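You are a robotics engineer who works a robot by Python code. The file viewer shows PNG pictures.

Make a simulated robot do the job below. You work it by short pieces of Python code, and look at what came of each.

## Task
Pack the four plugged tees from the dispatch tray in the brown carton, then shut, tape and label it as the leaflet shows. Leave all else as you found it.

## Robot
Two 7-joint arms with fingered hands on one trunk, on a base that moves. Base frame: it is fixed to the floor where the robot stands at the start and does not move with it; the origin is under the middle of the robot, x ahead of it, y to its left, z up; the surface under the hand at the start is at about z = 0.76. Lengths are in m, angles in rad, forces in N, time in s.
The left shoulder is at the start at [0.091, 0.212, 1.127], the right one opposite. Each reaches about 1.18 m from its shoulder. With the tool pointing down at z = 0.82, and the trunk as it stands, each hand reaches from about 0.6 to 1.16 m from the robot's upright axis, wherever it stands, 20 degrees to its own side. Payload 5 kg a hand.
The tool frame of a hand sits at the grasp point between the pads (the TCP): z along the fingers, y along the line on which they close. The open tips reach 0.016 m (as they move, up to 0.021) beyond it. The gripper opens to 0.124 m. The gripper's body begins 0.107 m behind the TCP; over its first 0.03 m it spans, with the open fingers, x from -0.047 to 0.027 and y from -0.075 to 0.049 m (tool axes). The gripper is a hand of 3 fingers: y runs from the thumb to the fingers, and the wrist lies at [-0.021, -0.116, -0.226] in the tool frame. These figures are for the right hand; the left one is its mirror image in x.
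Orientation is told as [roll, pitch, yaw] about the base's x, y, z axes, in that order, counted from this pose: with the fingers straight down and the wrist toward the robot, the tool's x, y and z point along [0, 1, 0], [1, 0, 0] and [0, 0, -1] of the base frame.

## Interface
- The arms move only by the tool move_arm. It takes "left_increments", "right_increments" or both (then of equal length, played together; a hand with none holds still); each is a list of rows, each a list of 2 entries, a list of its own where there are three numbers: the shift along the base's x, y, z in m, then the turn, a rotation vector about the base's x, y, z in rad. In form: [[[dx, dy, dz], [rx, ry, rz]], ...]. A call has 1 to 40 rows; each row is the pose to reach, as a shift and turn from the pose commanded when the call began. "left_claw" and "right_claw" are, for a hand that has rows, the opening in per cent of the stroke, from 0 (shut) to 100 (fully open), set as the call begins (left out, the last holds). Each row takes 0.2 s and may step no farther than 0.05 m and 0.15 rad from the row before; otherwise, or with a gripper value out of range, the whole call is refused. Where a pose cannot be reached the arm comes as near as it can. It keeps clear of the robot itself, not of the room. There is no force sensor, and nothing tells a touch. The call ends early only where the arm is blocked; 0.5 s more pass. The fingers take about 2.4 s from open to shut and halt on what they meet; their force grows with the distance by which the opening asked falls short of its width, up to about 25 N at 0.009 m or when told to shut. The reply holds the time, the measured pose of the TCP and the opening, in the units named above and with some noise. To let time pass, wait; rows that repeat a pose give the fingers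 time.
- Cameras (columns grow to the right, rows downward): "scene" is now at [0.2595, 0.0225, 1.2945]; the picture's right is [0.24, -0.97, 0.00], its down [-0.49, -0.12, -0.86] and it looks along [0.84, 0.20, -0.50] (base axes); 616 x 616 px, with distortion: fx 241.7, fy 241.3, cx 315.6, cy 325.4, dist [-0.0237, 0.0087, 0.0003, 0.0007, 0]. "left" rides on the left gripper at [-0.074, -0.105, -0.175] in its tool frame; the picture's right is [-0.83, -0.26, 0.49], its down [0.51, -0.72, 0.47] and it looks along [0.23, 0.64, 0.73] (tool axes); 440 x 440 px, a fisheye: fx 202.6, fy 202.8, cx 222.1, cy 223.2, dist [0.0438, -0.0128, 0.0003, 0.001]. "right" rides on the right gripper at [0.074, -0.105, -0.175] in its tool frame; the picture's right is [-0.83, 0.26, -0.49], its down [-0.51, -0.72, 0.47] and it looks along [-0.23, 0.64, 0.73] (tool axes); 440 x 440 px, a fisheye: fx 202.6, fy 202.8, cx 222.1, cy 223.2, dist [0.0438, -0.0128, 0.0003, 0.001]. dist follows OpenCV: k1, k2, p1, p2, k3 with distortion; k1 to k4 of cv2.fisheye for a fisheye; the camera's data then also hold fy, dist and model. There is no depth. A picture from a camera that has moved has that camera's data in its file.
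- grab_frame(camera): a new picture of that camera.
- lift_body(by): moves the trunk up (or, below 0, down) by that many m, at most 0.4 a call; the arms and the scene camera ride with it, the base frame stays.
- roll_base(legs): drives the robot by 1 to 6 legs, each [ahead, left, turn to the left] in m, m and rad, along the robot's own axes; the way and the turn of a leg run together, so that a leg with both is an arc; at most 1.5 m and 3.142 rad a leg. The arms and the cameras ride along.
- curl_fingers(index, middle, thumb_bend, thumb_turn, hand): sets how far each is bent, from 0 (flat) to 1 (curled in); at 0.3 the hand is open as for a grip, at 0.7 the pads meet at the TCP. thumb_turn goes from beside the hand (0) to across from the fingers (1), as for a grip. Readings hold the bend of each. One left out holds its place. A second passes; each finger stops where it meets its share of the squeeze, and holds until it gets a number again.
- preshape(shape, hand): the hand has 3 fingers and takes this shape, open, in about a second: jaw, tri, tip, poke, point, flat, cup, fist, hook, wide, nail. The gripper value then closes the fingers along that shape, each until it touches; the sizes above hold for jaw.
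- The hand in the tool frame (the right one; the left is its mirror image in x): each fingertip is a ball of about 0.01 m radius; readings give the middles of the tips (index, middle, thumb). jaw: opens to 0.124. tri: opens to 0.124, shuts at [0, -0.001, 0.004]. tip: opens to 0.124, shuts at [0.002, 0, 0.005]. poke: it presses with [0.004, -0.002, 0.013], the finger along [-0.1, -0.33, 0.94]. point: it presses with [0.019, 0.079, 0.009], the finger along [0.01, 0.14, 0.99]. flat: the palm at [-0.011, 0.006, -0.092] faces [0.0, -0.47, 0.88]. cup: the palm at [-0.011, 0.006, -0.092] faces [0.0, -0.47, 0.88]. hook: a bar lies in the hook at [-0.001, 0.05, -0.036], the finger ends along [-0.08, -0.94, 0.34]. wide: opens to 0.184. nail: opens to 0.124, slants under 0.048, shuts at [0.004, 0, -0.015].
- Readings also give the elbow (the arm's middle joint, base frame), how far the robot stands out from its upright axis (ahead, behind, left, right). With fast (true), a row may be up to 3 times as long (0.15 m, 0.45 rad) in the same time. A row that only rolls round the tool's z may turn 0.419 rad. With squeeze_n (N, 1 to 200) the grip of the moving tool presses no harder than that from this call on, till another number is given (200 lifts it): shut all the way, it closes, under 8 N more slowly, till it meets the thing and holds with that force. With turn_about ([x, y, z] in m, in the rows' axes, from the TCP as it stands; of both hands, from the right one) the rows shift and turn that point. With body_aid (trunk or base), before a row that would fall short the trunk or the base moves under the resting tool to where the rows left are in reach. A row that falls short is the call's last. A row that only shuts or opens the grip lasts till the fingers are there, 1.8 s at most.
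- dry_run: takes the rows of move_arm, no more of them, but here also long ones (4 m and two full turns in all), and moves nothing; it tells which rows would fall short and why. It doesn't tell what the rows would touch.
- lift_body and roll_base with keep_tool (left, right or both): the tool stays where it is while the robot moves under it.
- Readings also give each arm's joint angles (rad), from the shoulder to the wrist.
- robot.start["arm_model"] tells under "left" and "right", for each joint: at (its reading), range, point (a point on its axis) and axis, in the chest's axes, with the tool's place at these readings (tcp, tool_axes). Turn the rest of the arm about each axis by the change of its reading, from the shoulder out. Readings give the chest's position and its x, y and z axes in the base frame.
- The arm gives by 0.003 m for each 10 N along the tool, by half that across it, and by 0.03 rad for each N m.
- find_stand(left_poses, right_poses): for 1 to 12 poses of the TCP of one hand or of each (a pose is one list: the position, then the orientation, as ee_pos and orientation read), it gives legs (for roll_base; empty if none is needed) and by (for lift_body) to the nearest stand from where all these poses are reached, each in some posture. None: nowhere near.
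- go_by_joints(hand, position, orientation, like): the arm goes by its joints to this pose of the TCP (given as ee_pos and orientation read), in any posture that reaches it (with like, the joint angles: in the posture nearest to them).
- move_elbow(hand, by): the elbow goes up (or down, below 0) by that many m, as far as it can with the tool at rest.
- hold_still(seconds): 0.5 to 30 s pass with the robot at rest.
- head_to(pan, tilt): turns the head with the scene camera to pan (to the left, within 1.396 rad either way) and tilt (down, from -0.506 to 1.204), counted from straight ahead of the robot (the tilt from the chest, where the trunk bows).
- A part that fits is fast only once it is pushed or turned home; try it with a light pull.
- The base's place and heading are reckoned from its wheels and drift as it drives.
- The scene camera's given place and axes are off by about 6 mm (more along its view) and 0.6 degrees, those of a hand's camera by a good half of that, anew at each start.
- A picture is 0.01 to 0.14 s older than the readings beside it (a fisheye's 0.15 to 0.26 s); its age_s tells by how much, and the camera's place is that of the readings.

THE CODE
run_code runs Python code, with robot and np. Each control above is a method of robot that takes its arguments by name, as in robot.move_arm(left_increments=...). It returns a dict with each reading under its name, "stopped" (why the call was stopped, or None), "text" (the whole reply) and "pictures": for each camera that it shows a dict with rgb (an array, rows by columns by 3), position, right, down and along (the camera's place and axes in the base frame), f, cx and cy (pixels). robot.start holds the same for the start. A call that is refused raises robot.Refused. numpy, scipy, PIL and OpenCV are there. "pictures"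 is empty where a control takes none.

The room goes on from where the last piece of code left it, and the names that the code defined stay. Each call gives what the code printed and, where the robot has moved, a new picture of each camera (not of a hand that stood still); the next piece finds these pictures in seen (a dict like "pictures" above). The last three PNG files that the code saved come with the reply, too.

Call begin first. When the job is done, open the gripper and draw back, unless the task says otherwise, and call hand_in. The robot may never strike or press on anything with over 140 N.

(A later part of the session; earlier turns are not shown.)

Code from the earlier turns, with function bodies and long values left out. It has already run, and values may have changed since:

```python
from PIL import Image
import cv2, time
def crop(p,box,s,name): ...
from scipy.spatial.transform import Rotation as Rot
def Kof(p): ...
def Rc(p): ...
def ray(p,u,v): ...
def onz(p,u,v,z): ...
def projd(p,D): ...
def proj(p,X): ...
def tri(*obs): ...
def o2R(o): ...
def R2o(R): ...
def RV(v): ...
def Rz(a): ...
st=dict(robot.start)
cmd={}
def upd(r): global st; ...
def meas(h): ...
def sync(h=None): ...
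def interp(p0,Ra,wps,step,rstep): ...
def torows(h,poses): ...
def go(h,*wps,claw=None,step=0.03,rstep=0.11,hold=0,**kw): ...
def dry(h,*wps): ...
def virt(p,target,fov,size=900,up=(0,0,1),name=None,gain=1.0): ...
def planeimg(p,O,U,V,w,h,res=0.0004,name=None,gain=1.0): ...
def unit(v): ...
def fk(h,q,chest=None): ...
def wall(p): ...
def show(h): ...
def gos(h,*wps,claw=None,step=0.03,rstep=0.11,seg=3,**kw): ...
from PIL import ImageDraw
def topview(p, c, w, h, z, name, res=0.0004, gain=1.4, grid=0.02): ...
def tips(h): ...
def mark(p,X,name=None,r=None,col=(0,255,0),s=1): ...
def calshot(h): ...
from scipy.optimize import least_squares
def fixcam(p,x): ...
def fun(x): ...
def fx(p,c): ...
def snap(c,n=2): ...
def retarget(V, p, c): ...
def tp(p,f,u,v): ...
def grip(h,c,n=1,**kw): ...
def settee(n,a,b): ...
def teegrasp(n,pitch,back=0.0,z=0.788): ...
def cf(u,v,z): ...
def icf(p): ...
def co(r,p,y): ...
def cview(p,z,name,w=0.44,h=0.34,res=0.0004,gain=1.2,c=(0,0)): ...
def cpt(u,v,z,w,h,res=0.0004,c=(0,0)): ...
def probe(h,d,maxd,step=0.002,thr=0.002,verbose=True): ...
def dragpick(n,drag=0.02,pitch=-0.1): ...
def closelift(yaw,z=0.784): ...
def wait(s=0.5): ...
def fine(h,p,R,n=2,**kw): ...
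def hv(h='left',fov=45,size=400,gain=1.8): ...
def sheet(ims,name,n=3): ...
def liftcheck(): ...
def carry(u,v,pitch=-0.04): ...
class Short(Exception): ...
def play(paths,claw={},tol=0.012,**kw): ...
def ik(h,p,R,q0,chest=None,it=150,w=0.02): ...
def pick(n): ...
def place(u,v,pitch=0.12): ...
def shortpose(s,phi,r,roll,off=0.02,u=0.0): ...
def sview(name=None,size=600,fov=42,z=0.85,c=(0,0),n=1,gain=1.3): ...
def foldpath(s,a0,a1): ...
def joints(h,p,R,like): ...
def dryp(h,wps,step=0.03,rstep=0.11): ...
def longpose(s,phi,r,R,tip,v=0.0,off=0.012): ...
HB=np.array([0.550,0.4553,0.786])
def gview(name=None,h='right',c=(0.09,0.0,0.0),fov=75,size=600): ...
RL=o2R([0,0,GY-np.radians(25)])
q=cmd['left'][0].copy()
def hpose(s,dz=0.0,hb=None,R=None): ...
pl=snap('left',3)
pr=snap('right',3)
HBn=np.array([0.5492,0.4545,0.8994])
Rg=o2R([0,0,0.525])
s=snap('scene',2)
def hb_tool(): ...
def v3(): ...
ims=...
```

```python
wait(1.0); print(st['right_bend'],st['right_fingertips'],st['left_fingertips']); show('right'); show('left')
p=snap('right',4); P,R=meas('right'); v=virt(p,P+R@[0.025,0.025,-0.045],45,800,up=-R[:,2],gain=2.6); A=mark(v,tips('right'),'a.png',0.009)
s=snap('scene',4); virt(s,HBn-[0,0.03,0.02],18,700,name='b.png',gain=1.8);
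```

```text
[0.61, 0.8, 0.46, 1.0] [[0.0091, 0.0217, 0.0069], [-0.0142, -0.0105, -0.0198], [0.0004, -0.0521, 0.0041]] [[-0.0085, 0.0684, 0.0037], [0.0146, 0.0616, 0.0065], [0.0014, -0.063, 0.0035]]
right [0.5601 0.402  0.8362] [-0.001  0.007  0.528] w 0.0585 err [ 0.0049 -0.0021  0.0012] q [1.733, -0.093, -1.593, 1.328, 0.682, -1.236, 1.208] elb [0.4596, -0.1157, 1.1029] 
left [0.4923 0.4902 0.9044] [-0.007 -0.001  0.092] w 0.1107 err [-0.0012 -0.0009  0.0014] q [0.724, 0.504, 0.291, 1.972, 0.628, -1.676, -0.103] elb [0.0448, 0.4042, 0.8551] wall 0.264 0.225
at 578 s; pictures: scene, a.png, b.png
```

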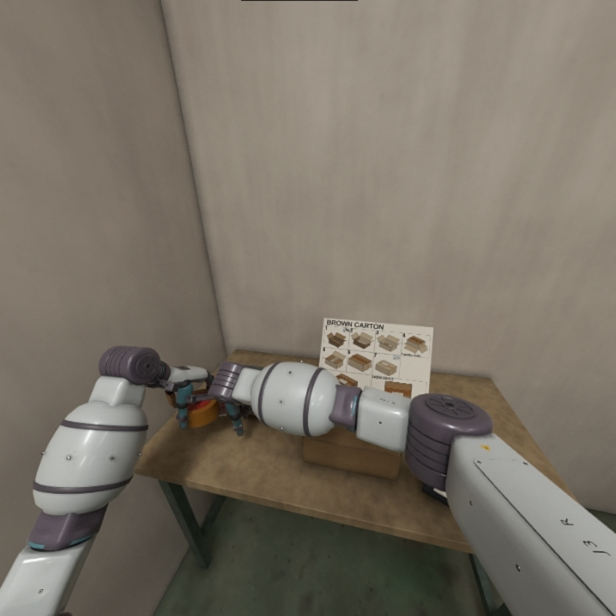

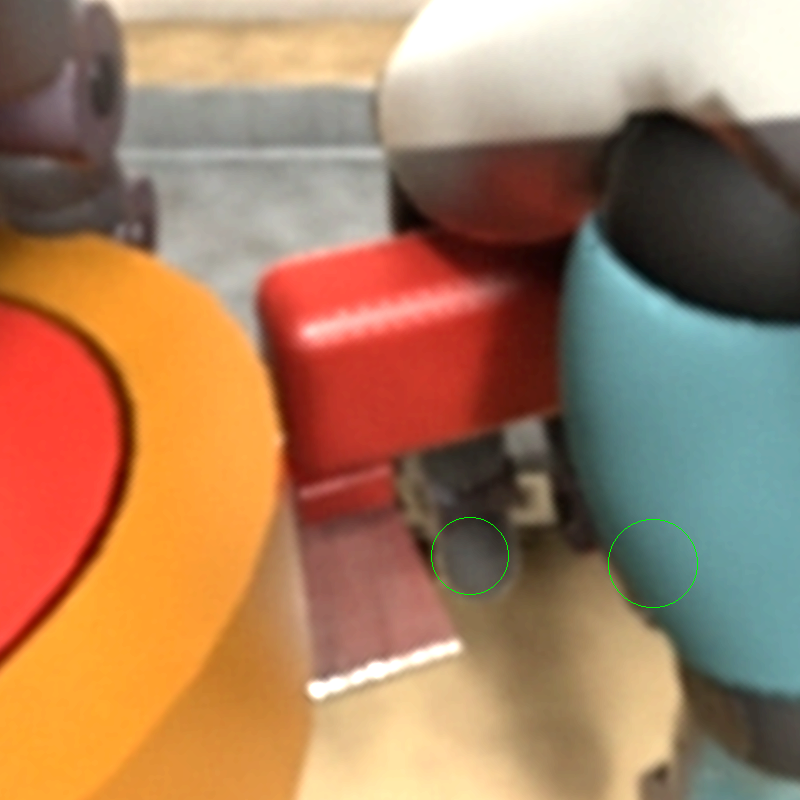

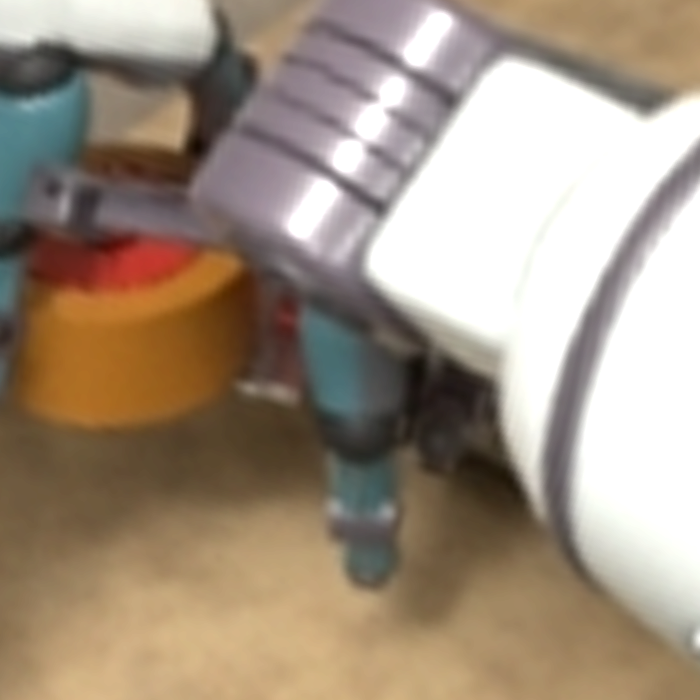

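```python
def rep():
    print('R',st['right_bend'],st['right_fingertips'],'hb',hb_tool().round(4),'Lori',st['left_orientation'],'Rori',st['right_orientation'])
go('right',(cmd['right'][0]+0.009*Rg[:,1]-[0,0,0.004],Rg),step=0.003,hold=2); rep()
upd(robot.curl_fingers(hand='right',index=0.8,middle=0.8)); wait(); rep(); ims=v3()
upd(robot.curl_fingers(hand='right',index=0.9,middle=0.9)); wait(); rep(); ims+=v3()
sheet(ims,'a.png',2)
```

```text
R [0.68, 0.8, 0.47, 1.0] [[0.0087, 0.0119, 0.0046], [-0.0142, -0.0105, -0.0198], [0.0004, -0.0521, 0.0041]] hb [ 0.0495  0.0092 -0.0665] Lori [-0.005, 0.002, 0.102] Rori [-0.003, -0.001, 0.529]
R [0.76, 0.8, 0.56, 1.0] [[0.0081, -0.0072, -0.0072], [-0.0142, -0.0105, -0.0198], [0.0004, -0.0521, 0.0041]] hb [ 0.0495  0.009  -0.0665] Lori [-0.007, 0.002, 0.1] Rori [-0.003, 0.001, 0.529]
R [0.79, 0.9, 0.39, 1.0] [[0.0082, -0.0145, -0.0149], [-0.0142, -0.0163, -0.0461], [0.0004, -0.0521, 0.0041]] hb [ 0.0497  0.0089 -0.0667] Lori [-0.007, 0.002, 0.1] Rori [-0.003, 0.001, 0.529]
at 583 s; pictures: scene, right, a.png
```

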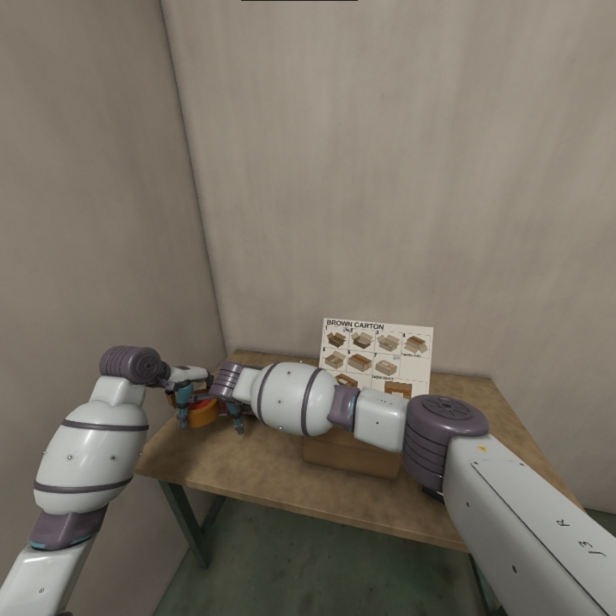

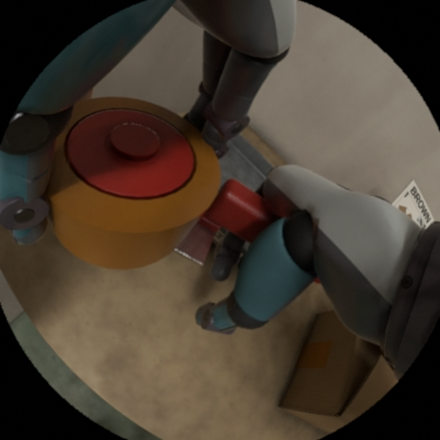

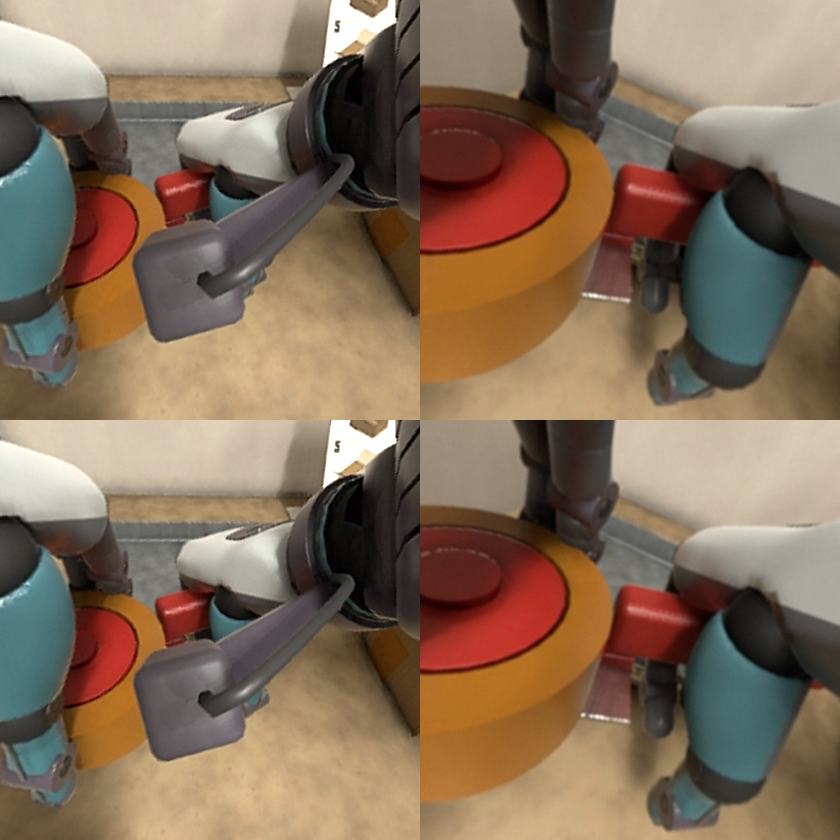

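```python
go('right',(cmd['right'][0]+0.004*Rg[:,1],Rg),step=0.002,hold=2); rep()
for i in range(2):
    upd(robot.curl_fingers(hand='right',index=1.0,middle=1.0)); wait(1.0); rep()
ims=v3()
p=snap('right',4); P,R=meas('right'); v=virt(p,P+R@[0.02,0.005,-0.055],45,800,up=-R[:,2],gain=2.6); A=mark(v,tips('right'),'b.png',0.009)
sheet(ims,'a.png',2)
```

```text
R [0.8, 0.9, 0.37, 1.0] [[0.0079, -0.0149, -0.0174], [-0.0142, -0.0163, -0.0461], [0.0004, -0.0521, 0.0041]] hb [ 0.05    0.0058 -0.0663] Lori [-0.005, 0.001, 0.104] Rori [-0.003, -0.001, 0.529]
R [0.87, 0.99, 0.38, 1.0] [[0.0064, -0.0211, -0.0363], [-0.0137, -0.0101, -0.0684], [0.0004, -0.0521, 0.0041]] hb [ 0.0505  0.0057 -0.0666] Lori [-0.011, -0.001, 0.112] Rori [0.001, -0.005, 0.522]
R [0.88, 1.0, 0.38, 1.0] [[0.0056, -0.02, -0.0408], [-0.0141, -0.0082, -0.0691], [0.0004, -0.0521, 0.0041]] hb [ 0.0501  0.0062 -0.0667] Lori [-0.008, -0.004, 0.12] Rori [-0.001, -0.008, 0.523]
at 588 s; pictures: scene, right, left, b.png, a.png
```

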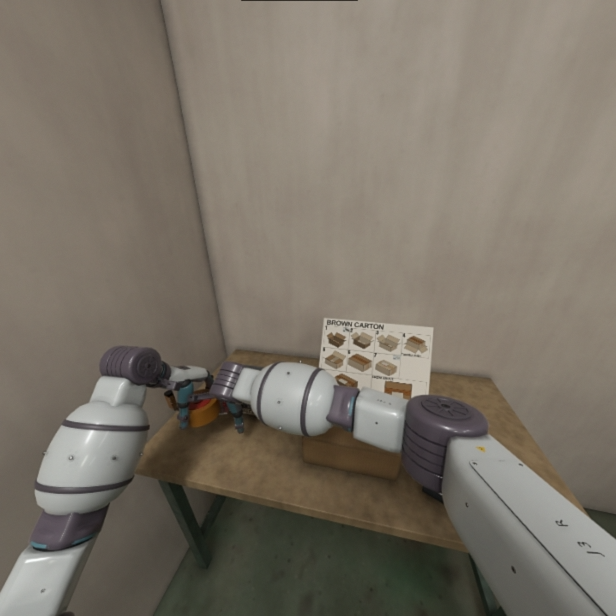

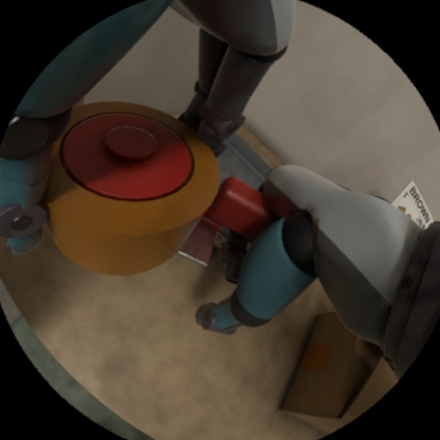

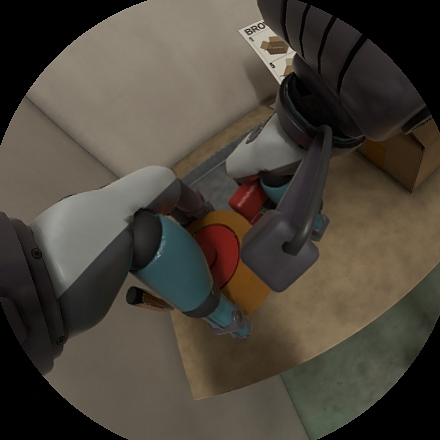

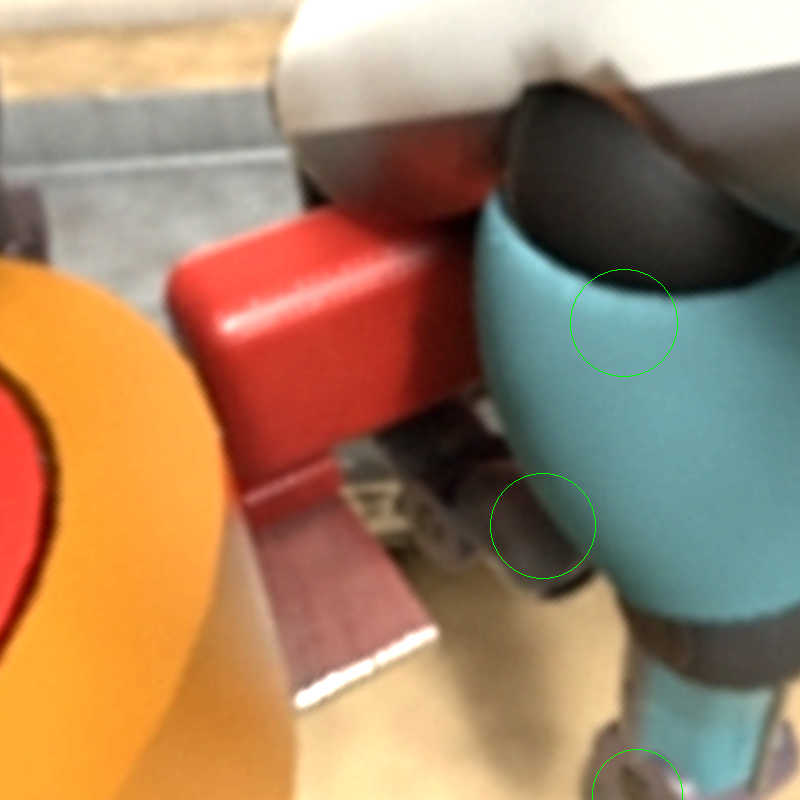

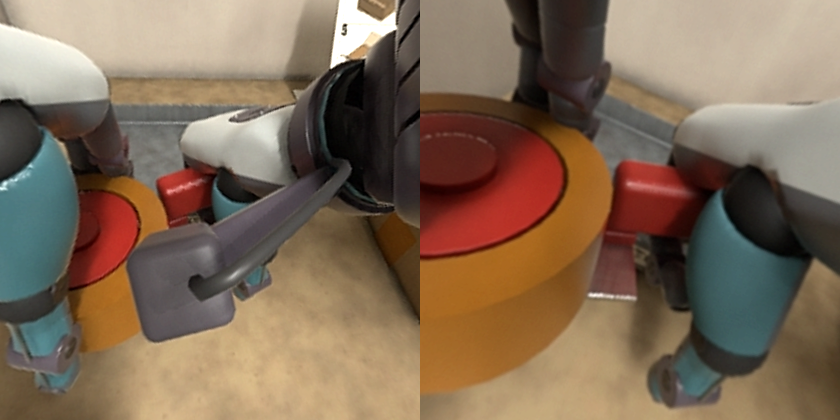

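```python
def turn_tool(h,pt,rv_tool,**kw):
    P,R=cmd[h]; X=P+R@np.array(pt); Rn_=R@RV(rv_tool); return go(h,(X-Rn_@np.array(pt),Rn_),**kw)
for i in range(3):
    turn_tool('right',[0.0,0.007,-0.066],[0,0,0.05],rstep=0.025,hold=1)
    upd(robot.curl_fingers(hand='right',index=1.0,middle=1.0)); rep()
ims=v3(); sheet(ims,'a.png',2)
```

```text
R [0.91, 1.0, 0.38, 1.0] [[0.0075, -0.0194, -0.0492], [-0.0131, -0.0088, -0.069], [0.0004, -0.0521, 0.0041]] hb [ 0.0508  0.0039 -0.0673] Lori [-0.005, -0.003, 0.119] Rori [-0.003, -0.014, 0.477]
R [0.93, 1.0, 0.38, 1.0] [[0.0063, -0.0179, -0.0556], [-0.0137, -0.0088, -0.0692], [0.0004, -0.0521, 0.0041]] hb [ 0.0496  0.0002 -0.068 ] Lori [-0.005, -0.001, 0.114] Rori [-0.001, -0.006, 0.429]
R [0.95, 1.0, 0.39, 1.0] [[0.0065, -0.0158, -0.0597], [-0.0152, -0.0083, -0.0687], [0.0004, -0.0521, 0.0041]] hb [ 0.0494 -0.0009 -0.0695] Lori [-0.002, 0.0, 0.11] Rori [-0.001, -0.01, 0.383]
at 594 s; pictures: scene, right, a.png
```

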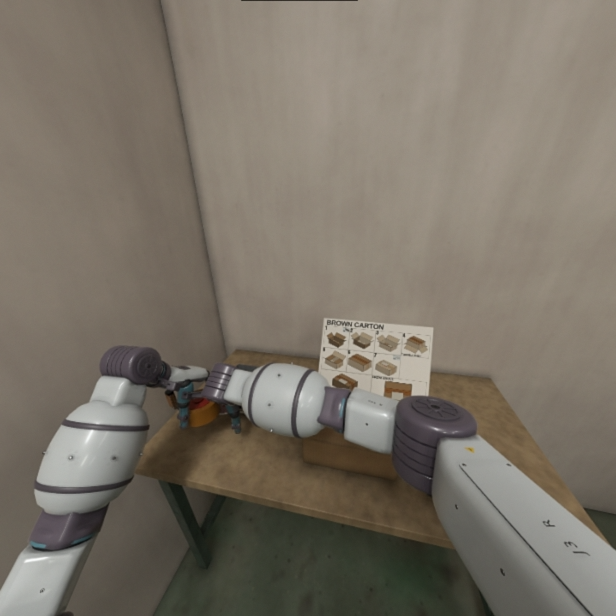

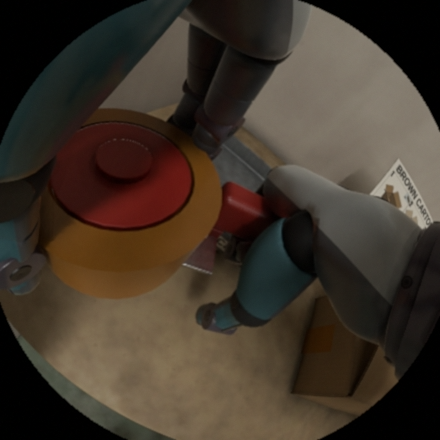

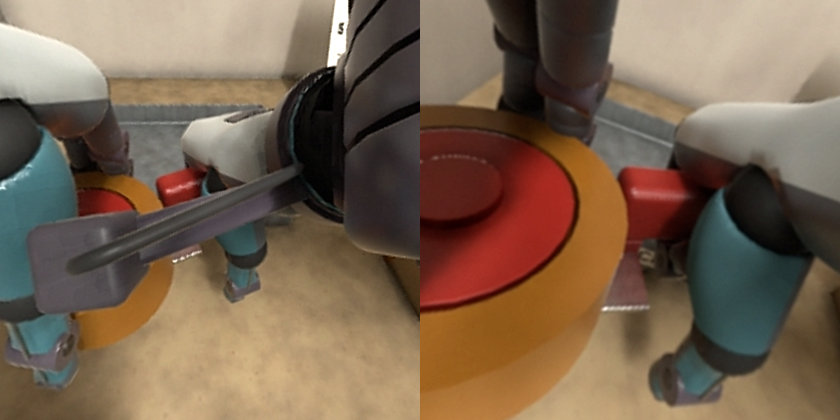

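```python
upd(robot.curl_fingers(hand='right',thumb_bend=1.0,thumb_turn=0.95)); wait(1.0); rep()
upd(robot.curl_fingers(hand='right',index=1.0,middle=1.0,thumb_bend=1.0)); wait(1.0); rep()
HO=dict(L=meas('left'),R=meas('right'),Lc=cmd['left'],Rc=cmd['right'],pr=snap('right',3),pl=snap('left',3))
def sc(t,fov=26,size=420,gain=1.5): return virt(snap('scene',2),t,fov,size,gain=gain)['rgb']
ims=v3()+[sc(HBn+[-0.03,0.06,0.0])]
sheet(ims,'a.png',3)
```

```text
R [0.95, 0.99, 0.76, 0.94] [[0.0087, -0.0108, -0.0613], [-0.0114, -0.0099, -0.0673], [0.0111, 0.0098, -0.0109]] hb [ 0.0492  0.0004 -0.0679] Lori [-0.003, -0.003, 0.104] Rori [-0.002, -0.016, 0.403]
R [0.96, 0.99, 0.77, 0.94] [[0.008, -0.0095, -0.0614], [-0.0129, -0.0094, -0.0675], [0.0111, 0.0098, -0.0109]] hb [ 0.049   0.0006 -0.0682] Lori [-0.005, -0.003, 0.106] Rori [-0.003, -0.017, 0.403]
at 598 s; pictures: scene, right, a.png
```

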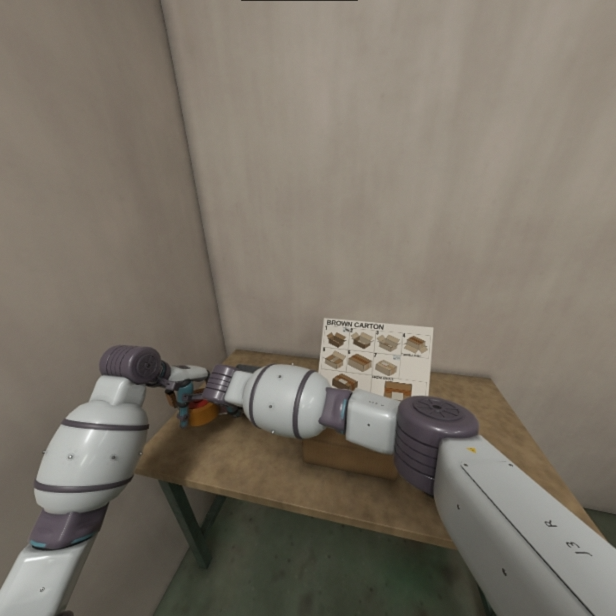

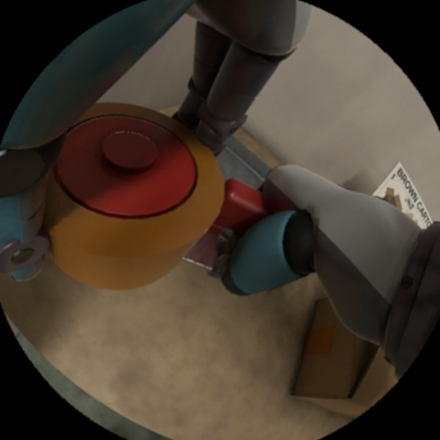

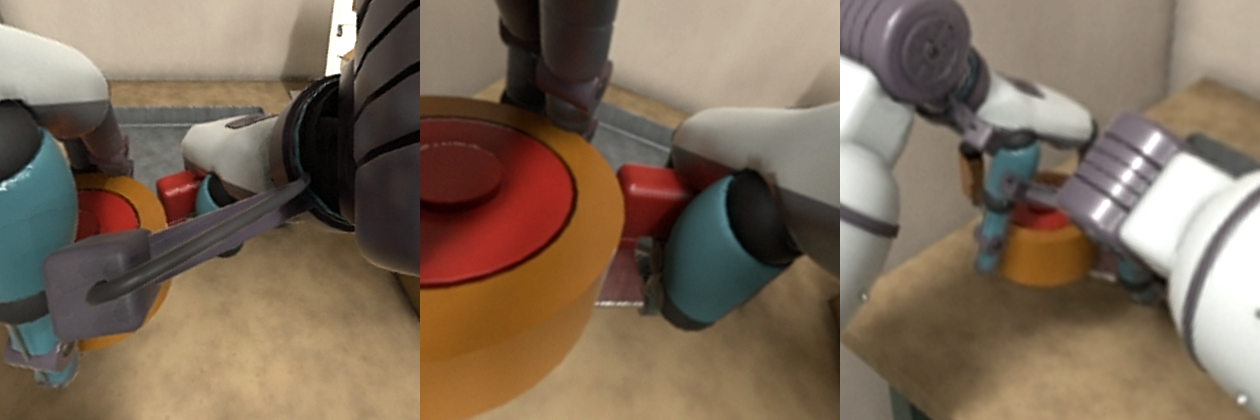

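```python
ims=v3()+[sc(HBn+[-0.03,0.06,0.0])]
grip('left',67,2); wait(1.0); rep(); print(st['left_grip_width'])
ims+=v3()+[sc(HBn+[-0.03,0.06,0.0])]
wait(2.0); rep(); ims+=v3()+[sc(HBn+[-0.03,0.06,0.0])]
sheet(ims,'a.png',3)
```

```text
R [0.96, 0.99, 0.78, 0.94] [[0.0082, -0.0103, -0.0619], [-0.0129, -0.0094, -0.0675], [0.0105, 0.0107, -0.0111]] hb [ 0.0477  0.0012 -0.0705] Lori [-0.002, -0.001, 0.108] Rori [-0.012, -0.021, 0.4]
0.118
R [0.96, 0.99, 0.78, 0.94] [[0.0082, -0.0103, -0.0619], [-0.0129, -0.0094, -0.0675], [0.0105, 0.0107, -0.0111]] hb [ 0.0477  0.0008 -0.0703] Lori [0.0, -0.003, 0.105] Rori [-0.012, -0.019, 0.398]
at 603 s; pictures: scene, left, a.png
```

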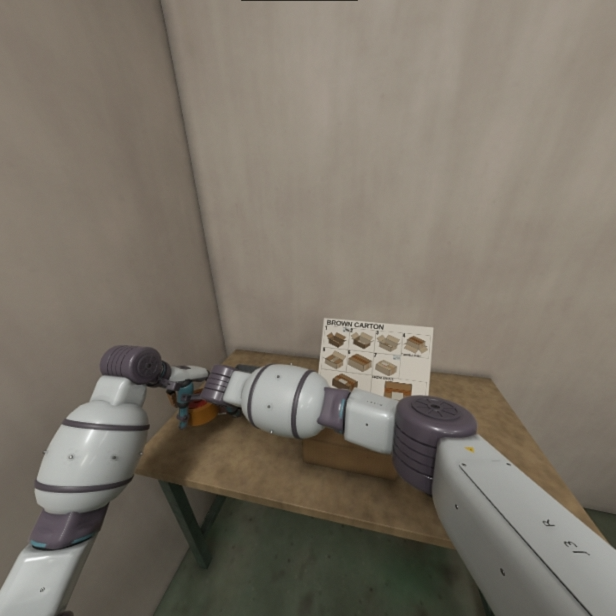

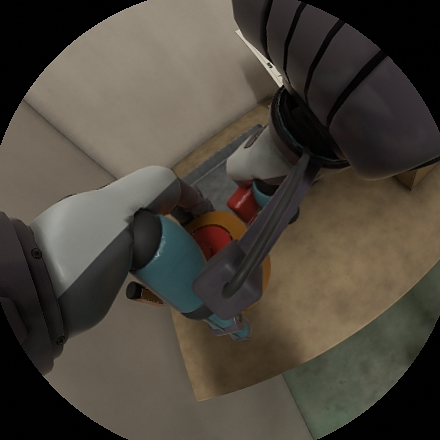

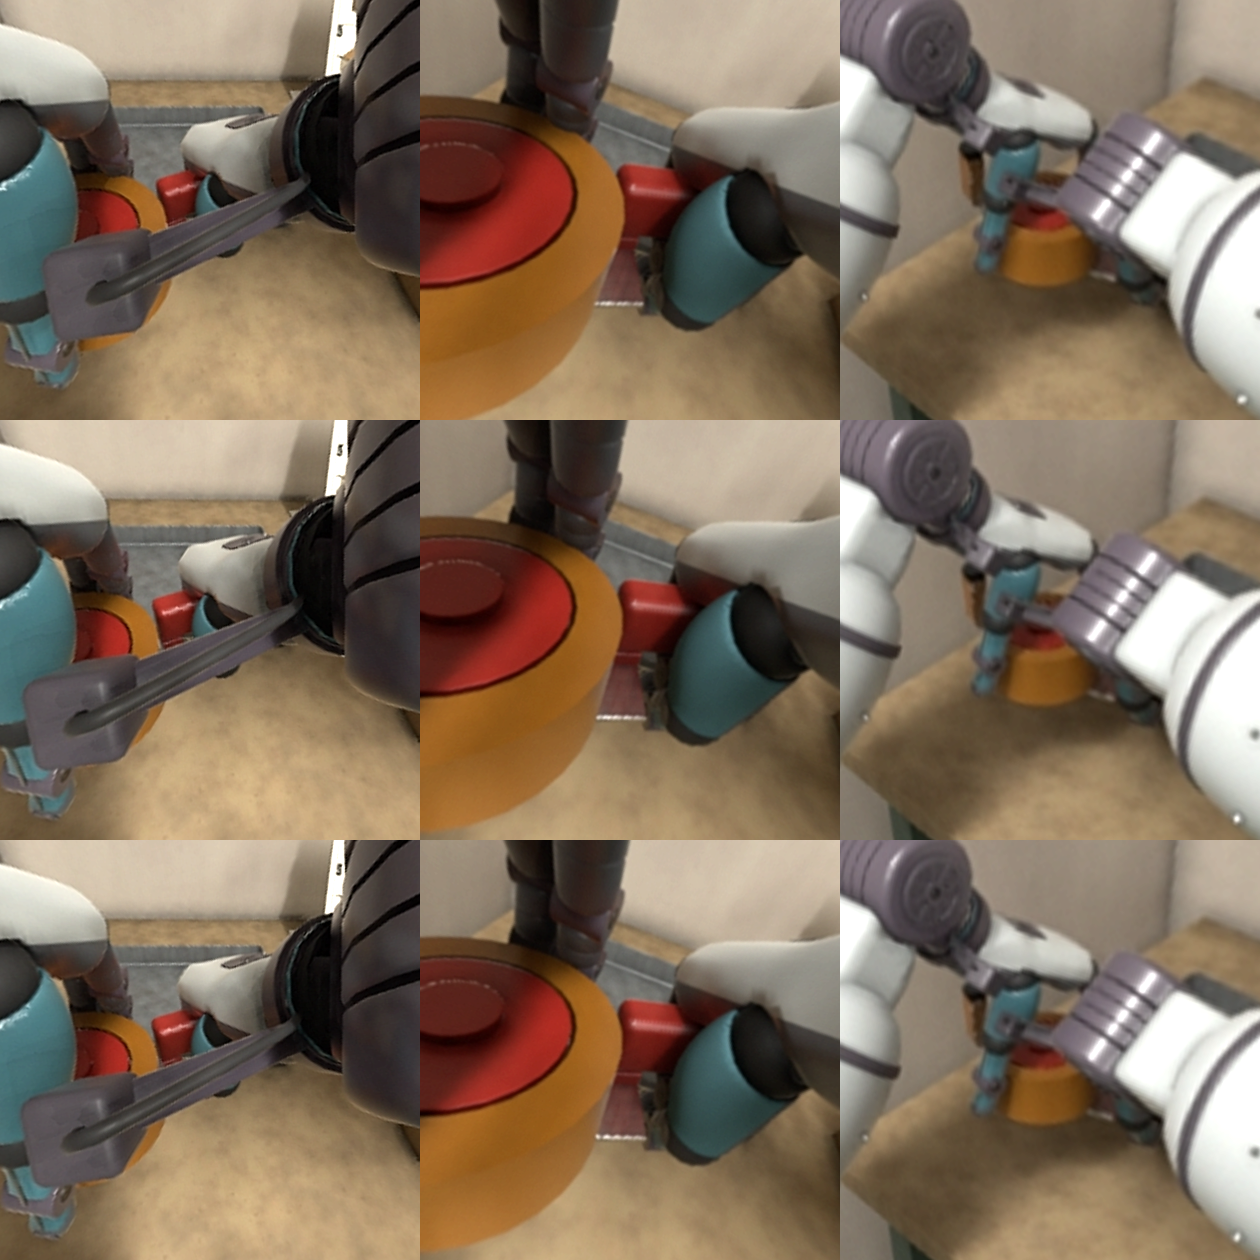

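```python
PL,RLm=meas('left'); print((snap('right',1)['position']-PL)@RLm)
grip('left',71,2)
q=cmd['left'][0]
go('left',(q+[0,0,0.025],RL),(q+[0,0,0.05]+0.008*RL[:,0],RL),(q+[0,0,0.07]+0.04*RL[:,0],RL),step=0.008); rep()
gos('left',(q+[0.05,0,0.15]+0.06*RL[:,0],RL),([0.66,0.60,1.08],o2R([0,0.1,0.2])),seg=3); wait(); show('left'); show('right')
GA=dict(pr=snap('right',4),pl=snap('left',4),ps=snap('scene',4),T=meas('right'))
P,R=meas('right')
VA=virt(GA['pr'],P+R@[0.14,0.0,-0.07],70,900,up=R[:,1],gain=1.7,name='a.png')
VB=virt(GA['pl'],P+R@[0.14,0.0,-0.07],45,900,up=R[:,1],gain=1.5,name='b.png')
```

```text
[-0.0489 -0.0565 -0.0943]
R [0.96, 1.0, 0.81, 0.93] [[0.0085, -0.0078, -0.062], [-0.0126, -0.0082, -0.0696], [0.0114, 0.013, -0.0114]] hb [ 0.0484 -0.0036 -0.07  ] Lori [-0.004, 0.0, 0.103] Rori [-0.019, -0.004, 0.376]
left [0.6618 0.5999 1.0794] [-0.003  0.104  0.194] w 0.1301 err [ 0.0018 -0.0001 -0.0006] q [1.429, 0.66, -0.106, 1.316, 0.646, -1.723, -0.059] elb [0.2241, 0.4889, 1.0559] wall 0.214 0.159
right [0.5707 0.4096 0.8305] [-0.019 -0.004  0.376] w 0.0398 err [ 0.0048 -0.002  -0.0005] q [1.724, -0.148, -1.597, 1.255, 0.635, -1.314, 1.323] elb [0.4443, -0.0876, 1.0984]
at 611 s; pictures: scene, left, a.png, b.png
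```

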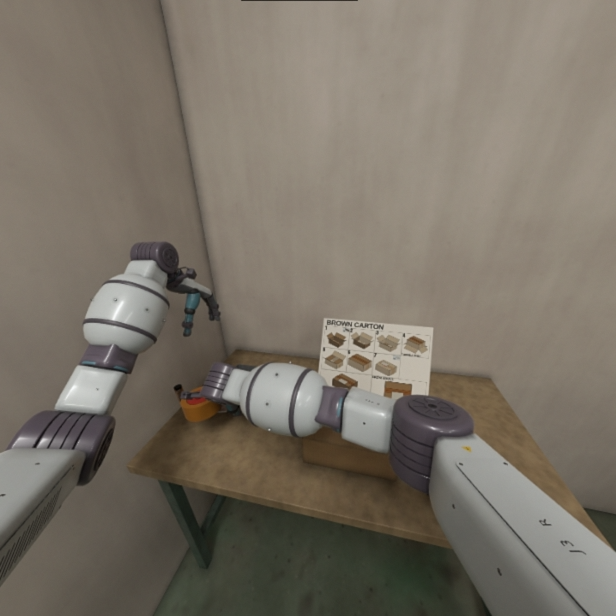

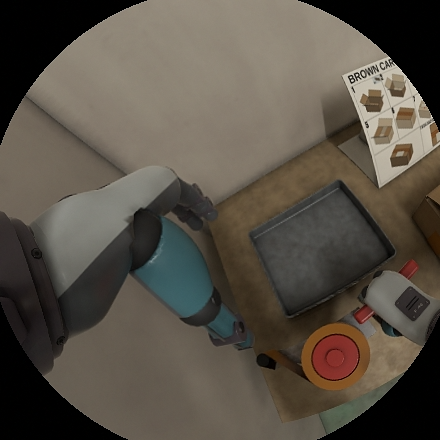

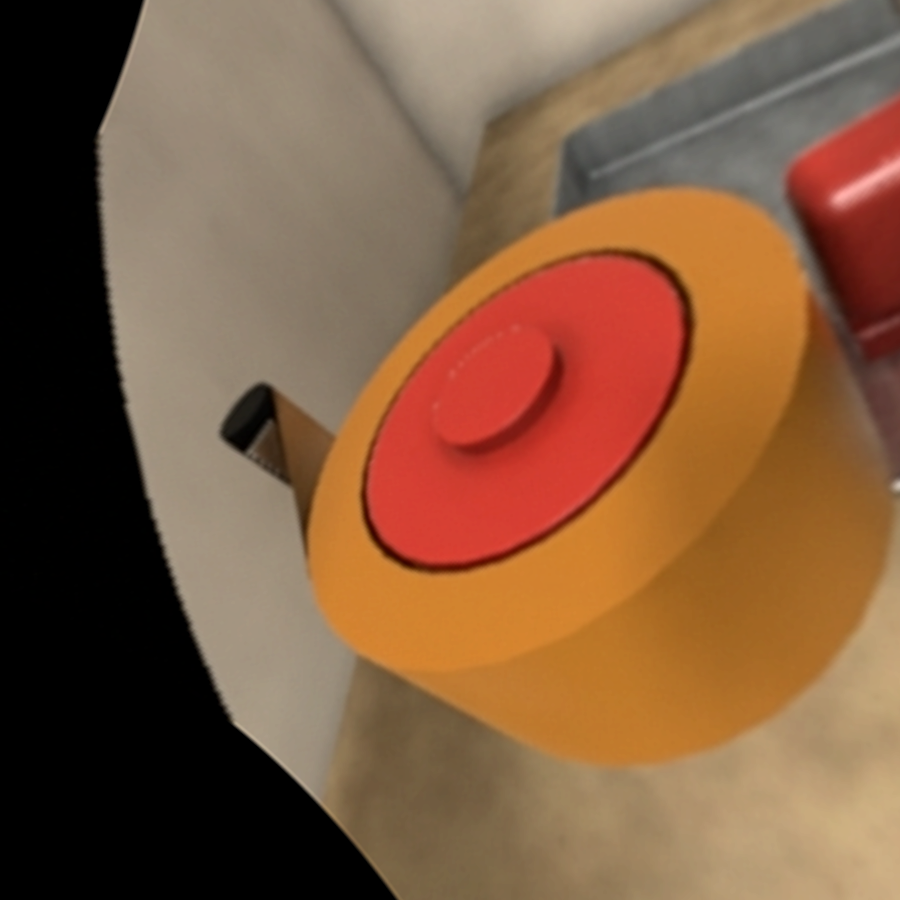

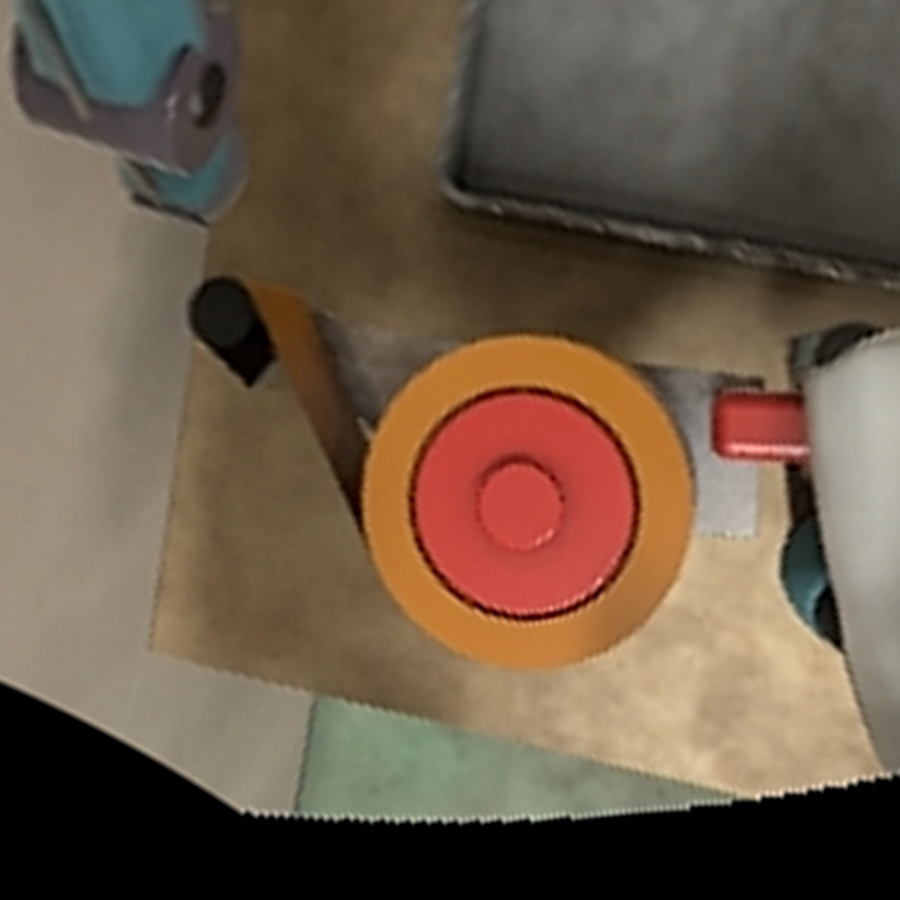

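```python
P,R=GA['T']
def tt(*o):
    X,e=tri(*o); return ((X-P)@R).round(4),e.round(4)
for n,a,b in [('roller',(247,410),(219,311)),('knob',(494,385),(520,505)),('blade',(247,455),(249,387)),('hbase',(835,203),(727,455))]:
    print(n,tt((VA,*a),(VB,*b)))
# rectify both views on the plane of the roll's face, in tool axes
def toolplane(p,T,z,name=None,gain=1.6):
    P,R=T; res=0.0003; x0,y0=0.26,0.07
    I=Image.fromarray(planeimg(p,P+R@[x0,y0,z],-R[:,0],-R[:,1],0.27,0.18,res,None,gain)); d=ImageDraw.Draw(I,'RGBA')
    for k in np.arange(-0.1,0.26,0.02):
        d.line([((x0-k)/res,0),((x0-k)/res,I.height)],fill=(0,255,255,45)); d.text(((x0-k)/res+2,2),'%.2f'%k,fill=(255,255,0,255))
        d.line([(0,(y0-k)/res),(I.width,(y0-k)/res)],fill=(0,255,255,45)); d.text((2,(y0-k)/res-10),'%.2f'%k,fill=(255,255,0,255))
    if name: I.save(name)
    return I
toolplane(GA['pr'],GA['T'],-0.096,'a.png'); toolplane(GA['pl'],GA['T'],-0.096,'b.png');
```

```text
roller (array([ 0.2178,  0.0475, -0.0772]), array([0.0007, 0.0007]))
knob (array([ 0.1136, -0.0132, -0.0948]), array([0., 0.]))
blade (array([ 0.2074,  0.0218, -0.0797]), array([0.0004, 0.0004]))
hbase (array([ 0.0496,  0.0032, -0.0858]), array([0.0004, 0.0004]))
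at 611 s; pictures: a.png, b.png
```

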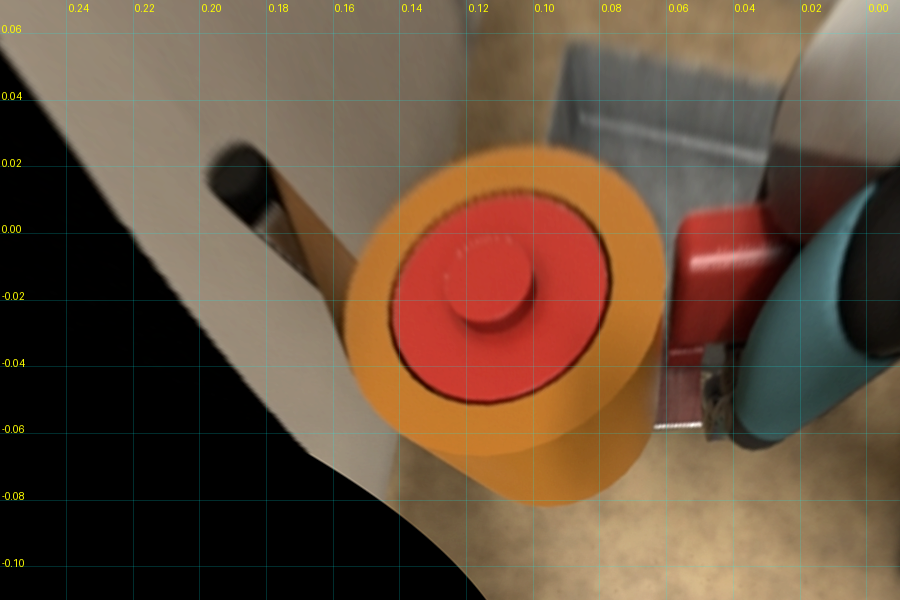

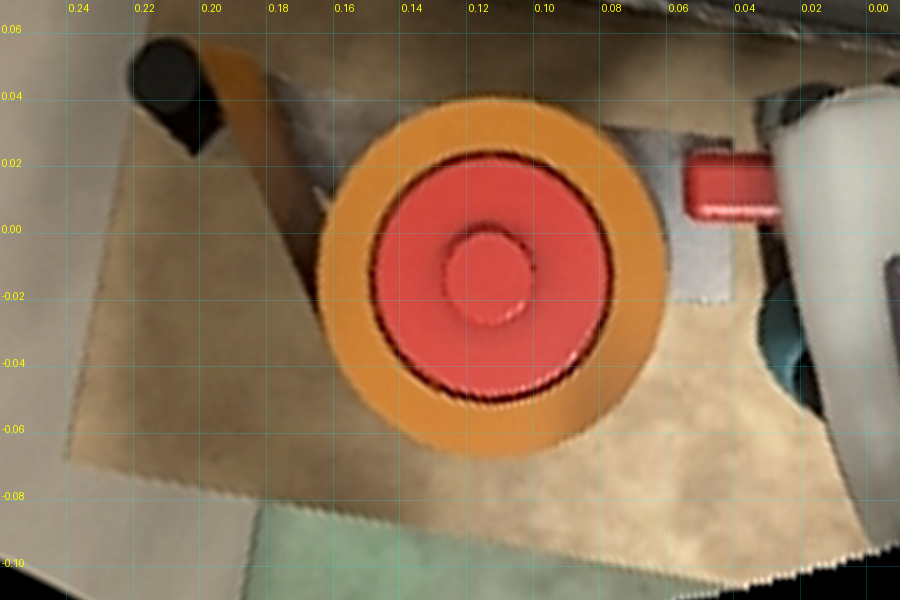

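```python
from scipy.ndimage import map_coordinates
# gun frame: origin on roller axis at tape mid plane; X to the nose along the handle, Y away from blade side, Z toward plate
ROLLC=np.array([-0.1068,-0.0591,0.]); FACE=-0.024; RTOP=-0.027; RR=0.0118; BLADE=np.array([-0.0118,-0.0257,0.])
def circ(c,r,z,n=48): a=np.linspace(0,2*np.pi,n,endpoint=False); return np.stack([c[0]+r*np.cos(a),c[1]+r*np.sin(a),np.full(n,z)],1)
def camtool(h='right'):
    p=snap(h,1); P,R=meas(h); return (p['position']-P)@R,R.T@Rc(p)
ct=[camtool() for i in range(6)]; CTp=np.mean([c[0] for c in ct],0); CTR=Rot.from_matrix([c[1] for c in ct]).mean().as_matrix(); print(CTp,np.std([c[0] for c in ct],0))
def astool(p):
    q=dict(p); q['position']=CTp; q['right'],q['down'],q['along']=CTR.T; return q
def samp(img,p,X):
    uv=proj(p,X); return map_coordinates(img,[uv[:,1],uv[:,0]],order=1).reshape(np.shape(X)[:-1])
def gunfit(p,G0,rollerpx=None,verbose=False):
    q=astool(p); img=cv2.GaussianBlur(p['rgb'].astype(np.float32),(0,0),0.5); red=img[...,0]; gp,gR=G0
    for it,span in enumerate([0.012,0.006,0.003,0.003]):
        a=np.linspace(0,2*np.pi,72,endpoint=False); rr=0.0378+np.arange(-span,span,0.0002)
        X=np.stack([ROLLC[0]+np.outer(np.cos(a),rr),ROLLC[1]+np.outer(np.sin(a),rr),np.full((72,len(rr)),FACE)],-1)@gR.T+gp
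        ratio=samp(img[...,1]/(red+5),q,X); g=np.gradient(cv2.GaussianBlur(ratio,(0,0),2.0,sigmaY=0.01),axis=1); k=g.argmax(1)
        pr_=samp(red,q,X); kk=[max(0,i-8)+pr_[j,max(0,i-8):i+8].argmin() for j,i in enumerate(k)]
        D=X[np.arange(72),kk]-CTp
        if rollerpx is None:
            c=proj(q,np.array([0,0,RTOP])@gR.T+gp)[0]; w=16 if it==0 else 11
            yy,xx=np.mgrid[int(c[1])-w:int(c[1])+w+1,int(c[0])-w:int(c[0])+w+1]; sub=img[yy,xx].max(-1)
            lo=np.percentile(sub,4); hi=np.percentile(sub,70); m=(sub<lo+0.4*(hi-lo)).astype(np.uint8)
            n,lab,stt,cen=cv2.connectedComponentsWithStats(m); j=1+stt[1:,4].argmax(); rp=cen[j]+[xx[0,0],yy[0,0]]+ROFF
        else: rp=np.array(rollerpx)
        def f(x):
            Rr_=RV(x[3:])@gR; t=gp+x[:3]; o=(CTp-t)@Rr_; d=D@Rr_; Xp=o+d*((FACE-o[2])/d[:,2])[:,None]
            e1=(np.hypot(*(Xp[:,:2]-ROLLC[:2]).T)-0.0378)/0.0003
            e2=(proj(q,np.array([0,0,RTOP])@Rr_.T+t)[0]-rp)/0.15
            return np.r_[e1,e2]
        s=least_squares(f,np.zeros(6),loss='soft_l1',x_scale=[.001]*3+[.01]*3); gp=gp+s.x[:3]; gR=RV(s.x[3:])@gR
    if verbose: print('gun',gp.round(4),'rot deg',np.degrees(Rot.from_matrix(gR).as_rotvec()).round(1),'rms',np.sqrt(np.mean(s.fun[:72]**2)).round(2),'rp',rp.round(1))
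    return gp,gR
def gunpts():
    return [circ(ROLLC,0.0378,FACE),circ(ROLLC,0.054,FACE),circ(ROLLC,0.054,-FACE),circ([0,0],RR,RTOP,20),circ([0,0],RR,-RTOP,20),np.array([BLADE+[0,0,RTOP],BLADE-[0,0,RTOP]])]
def drawgun(v,Gw,name=None):
    I=Image.fromarray(v['rgb']).copy(); d=ImageDraw.Draw(I,'RGBA')
    for L in gunpts():
        uv=proj(v,L@Gw[1].T+Gw[0]); d.line([tuple(x) for x in np.vstack([uv,uv[:1]])],fill=(0,255,0,170))
    if name: I.save(name)
    return np.array(I)
def gworld(G,T=None):
    P,R=meas('right') if T is None else T; return P+R@G[0],R@G[1]
ROFF=np.zeros(2)
gR0=RV([0,-0.16,0]); G0=(np.array([0.2178,0.0475,-0.0772])-gR0@[0,0,RTOP],gR0)
rp=proj(GA['pr'],GA['pr']['position']+ray(VA,247,410))[0]; print(rp)
G=gunfit(GA['pr'],G0,rp,True); G1=gunfit(GA['pr'],G,None,True)
sheet([drawgun(VA,gworld(G,GA['T'])),drawgun(VB,gworld(G,GA['T']))],'a.png',2)
```

```text
[ 0.0731 -0.1    -0.171 ] [0. 0. 0.]
[84.7371 75.7989]
gun [ 0.2176  0.0483 -0.0502] rot deg [ 4.6 -5.5  1.2] rms 0.71 rp [84.7 75.8]
gun [ 0.2186  0.0463 -0.0501] rot deg [ 4.7 -5.6  0.2] rms 0.74 rp [82.5 78.3]
at 611 s; pictures: a.png
```

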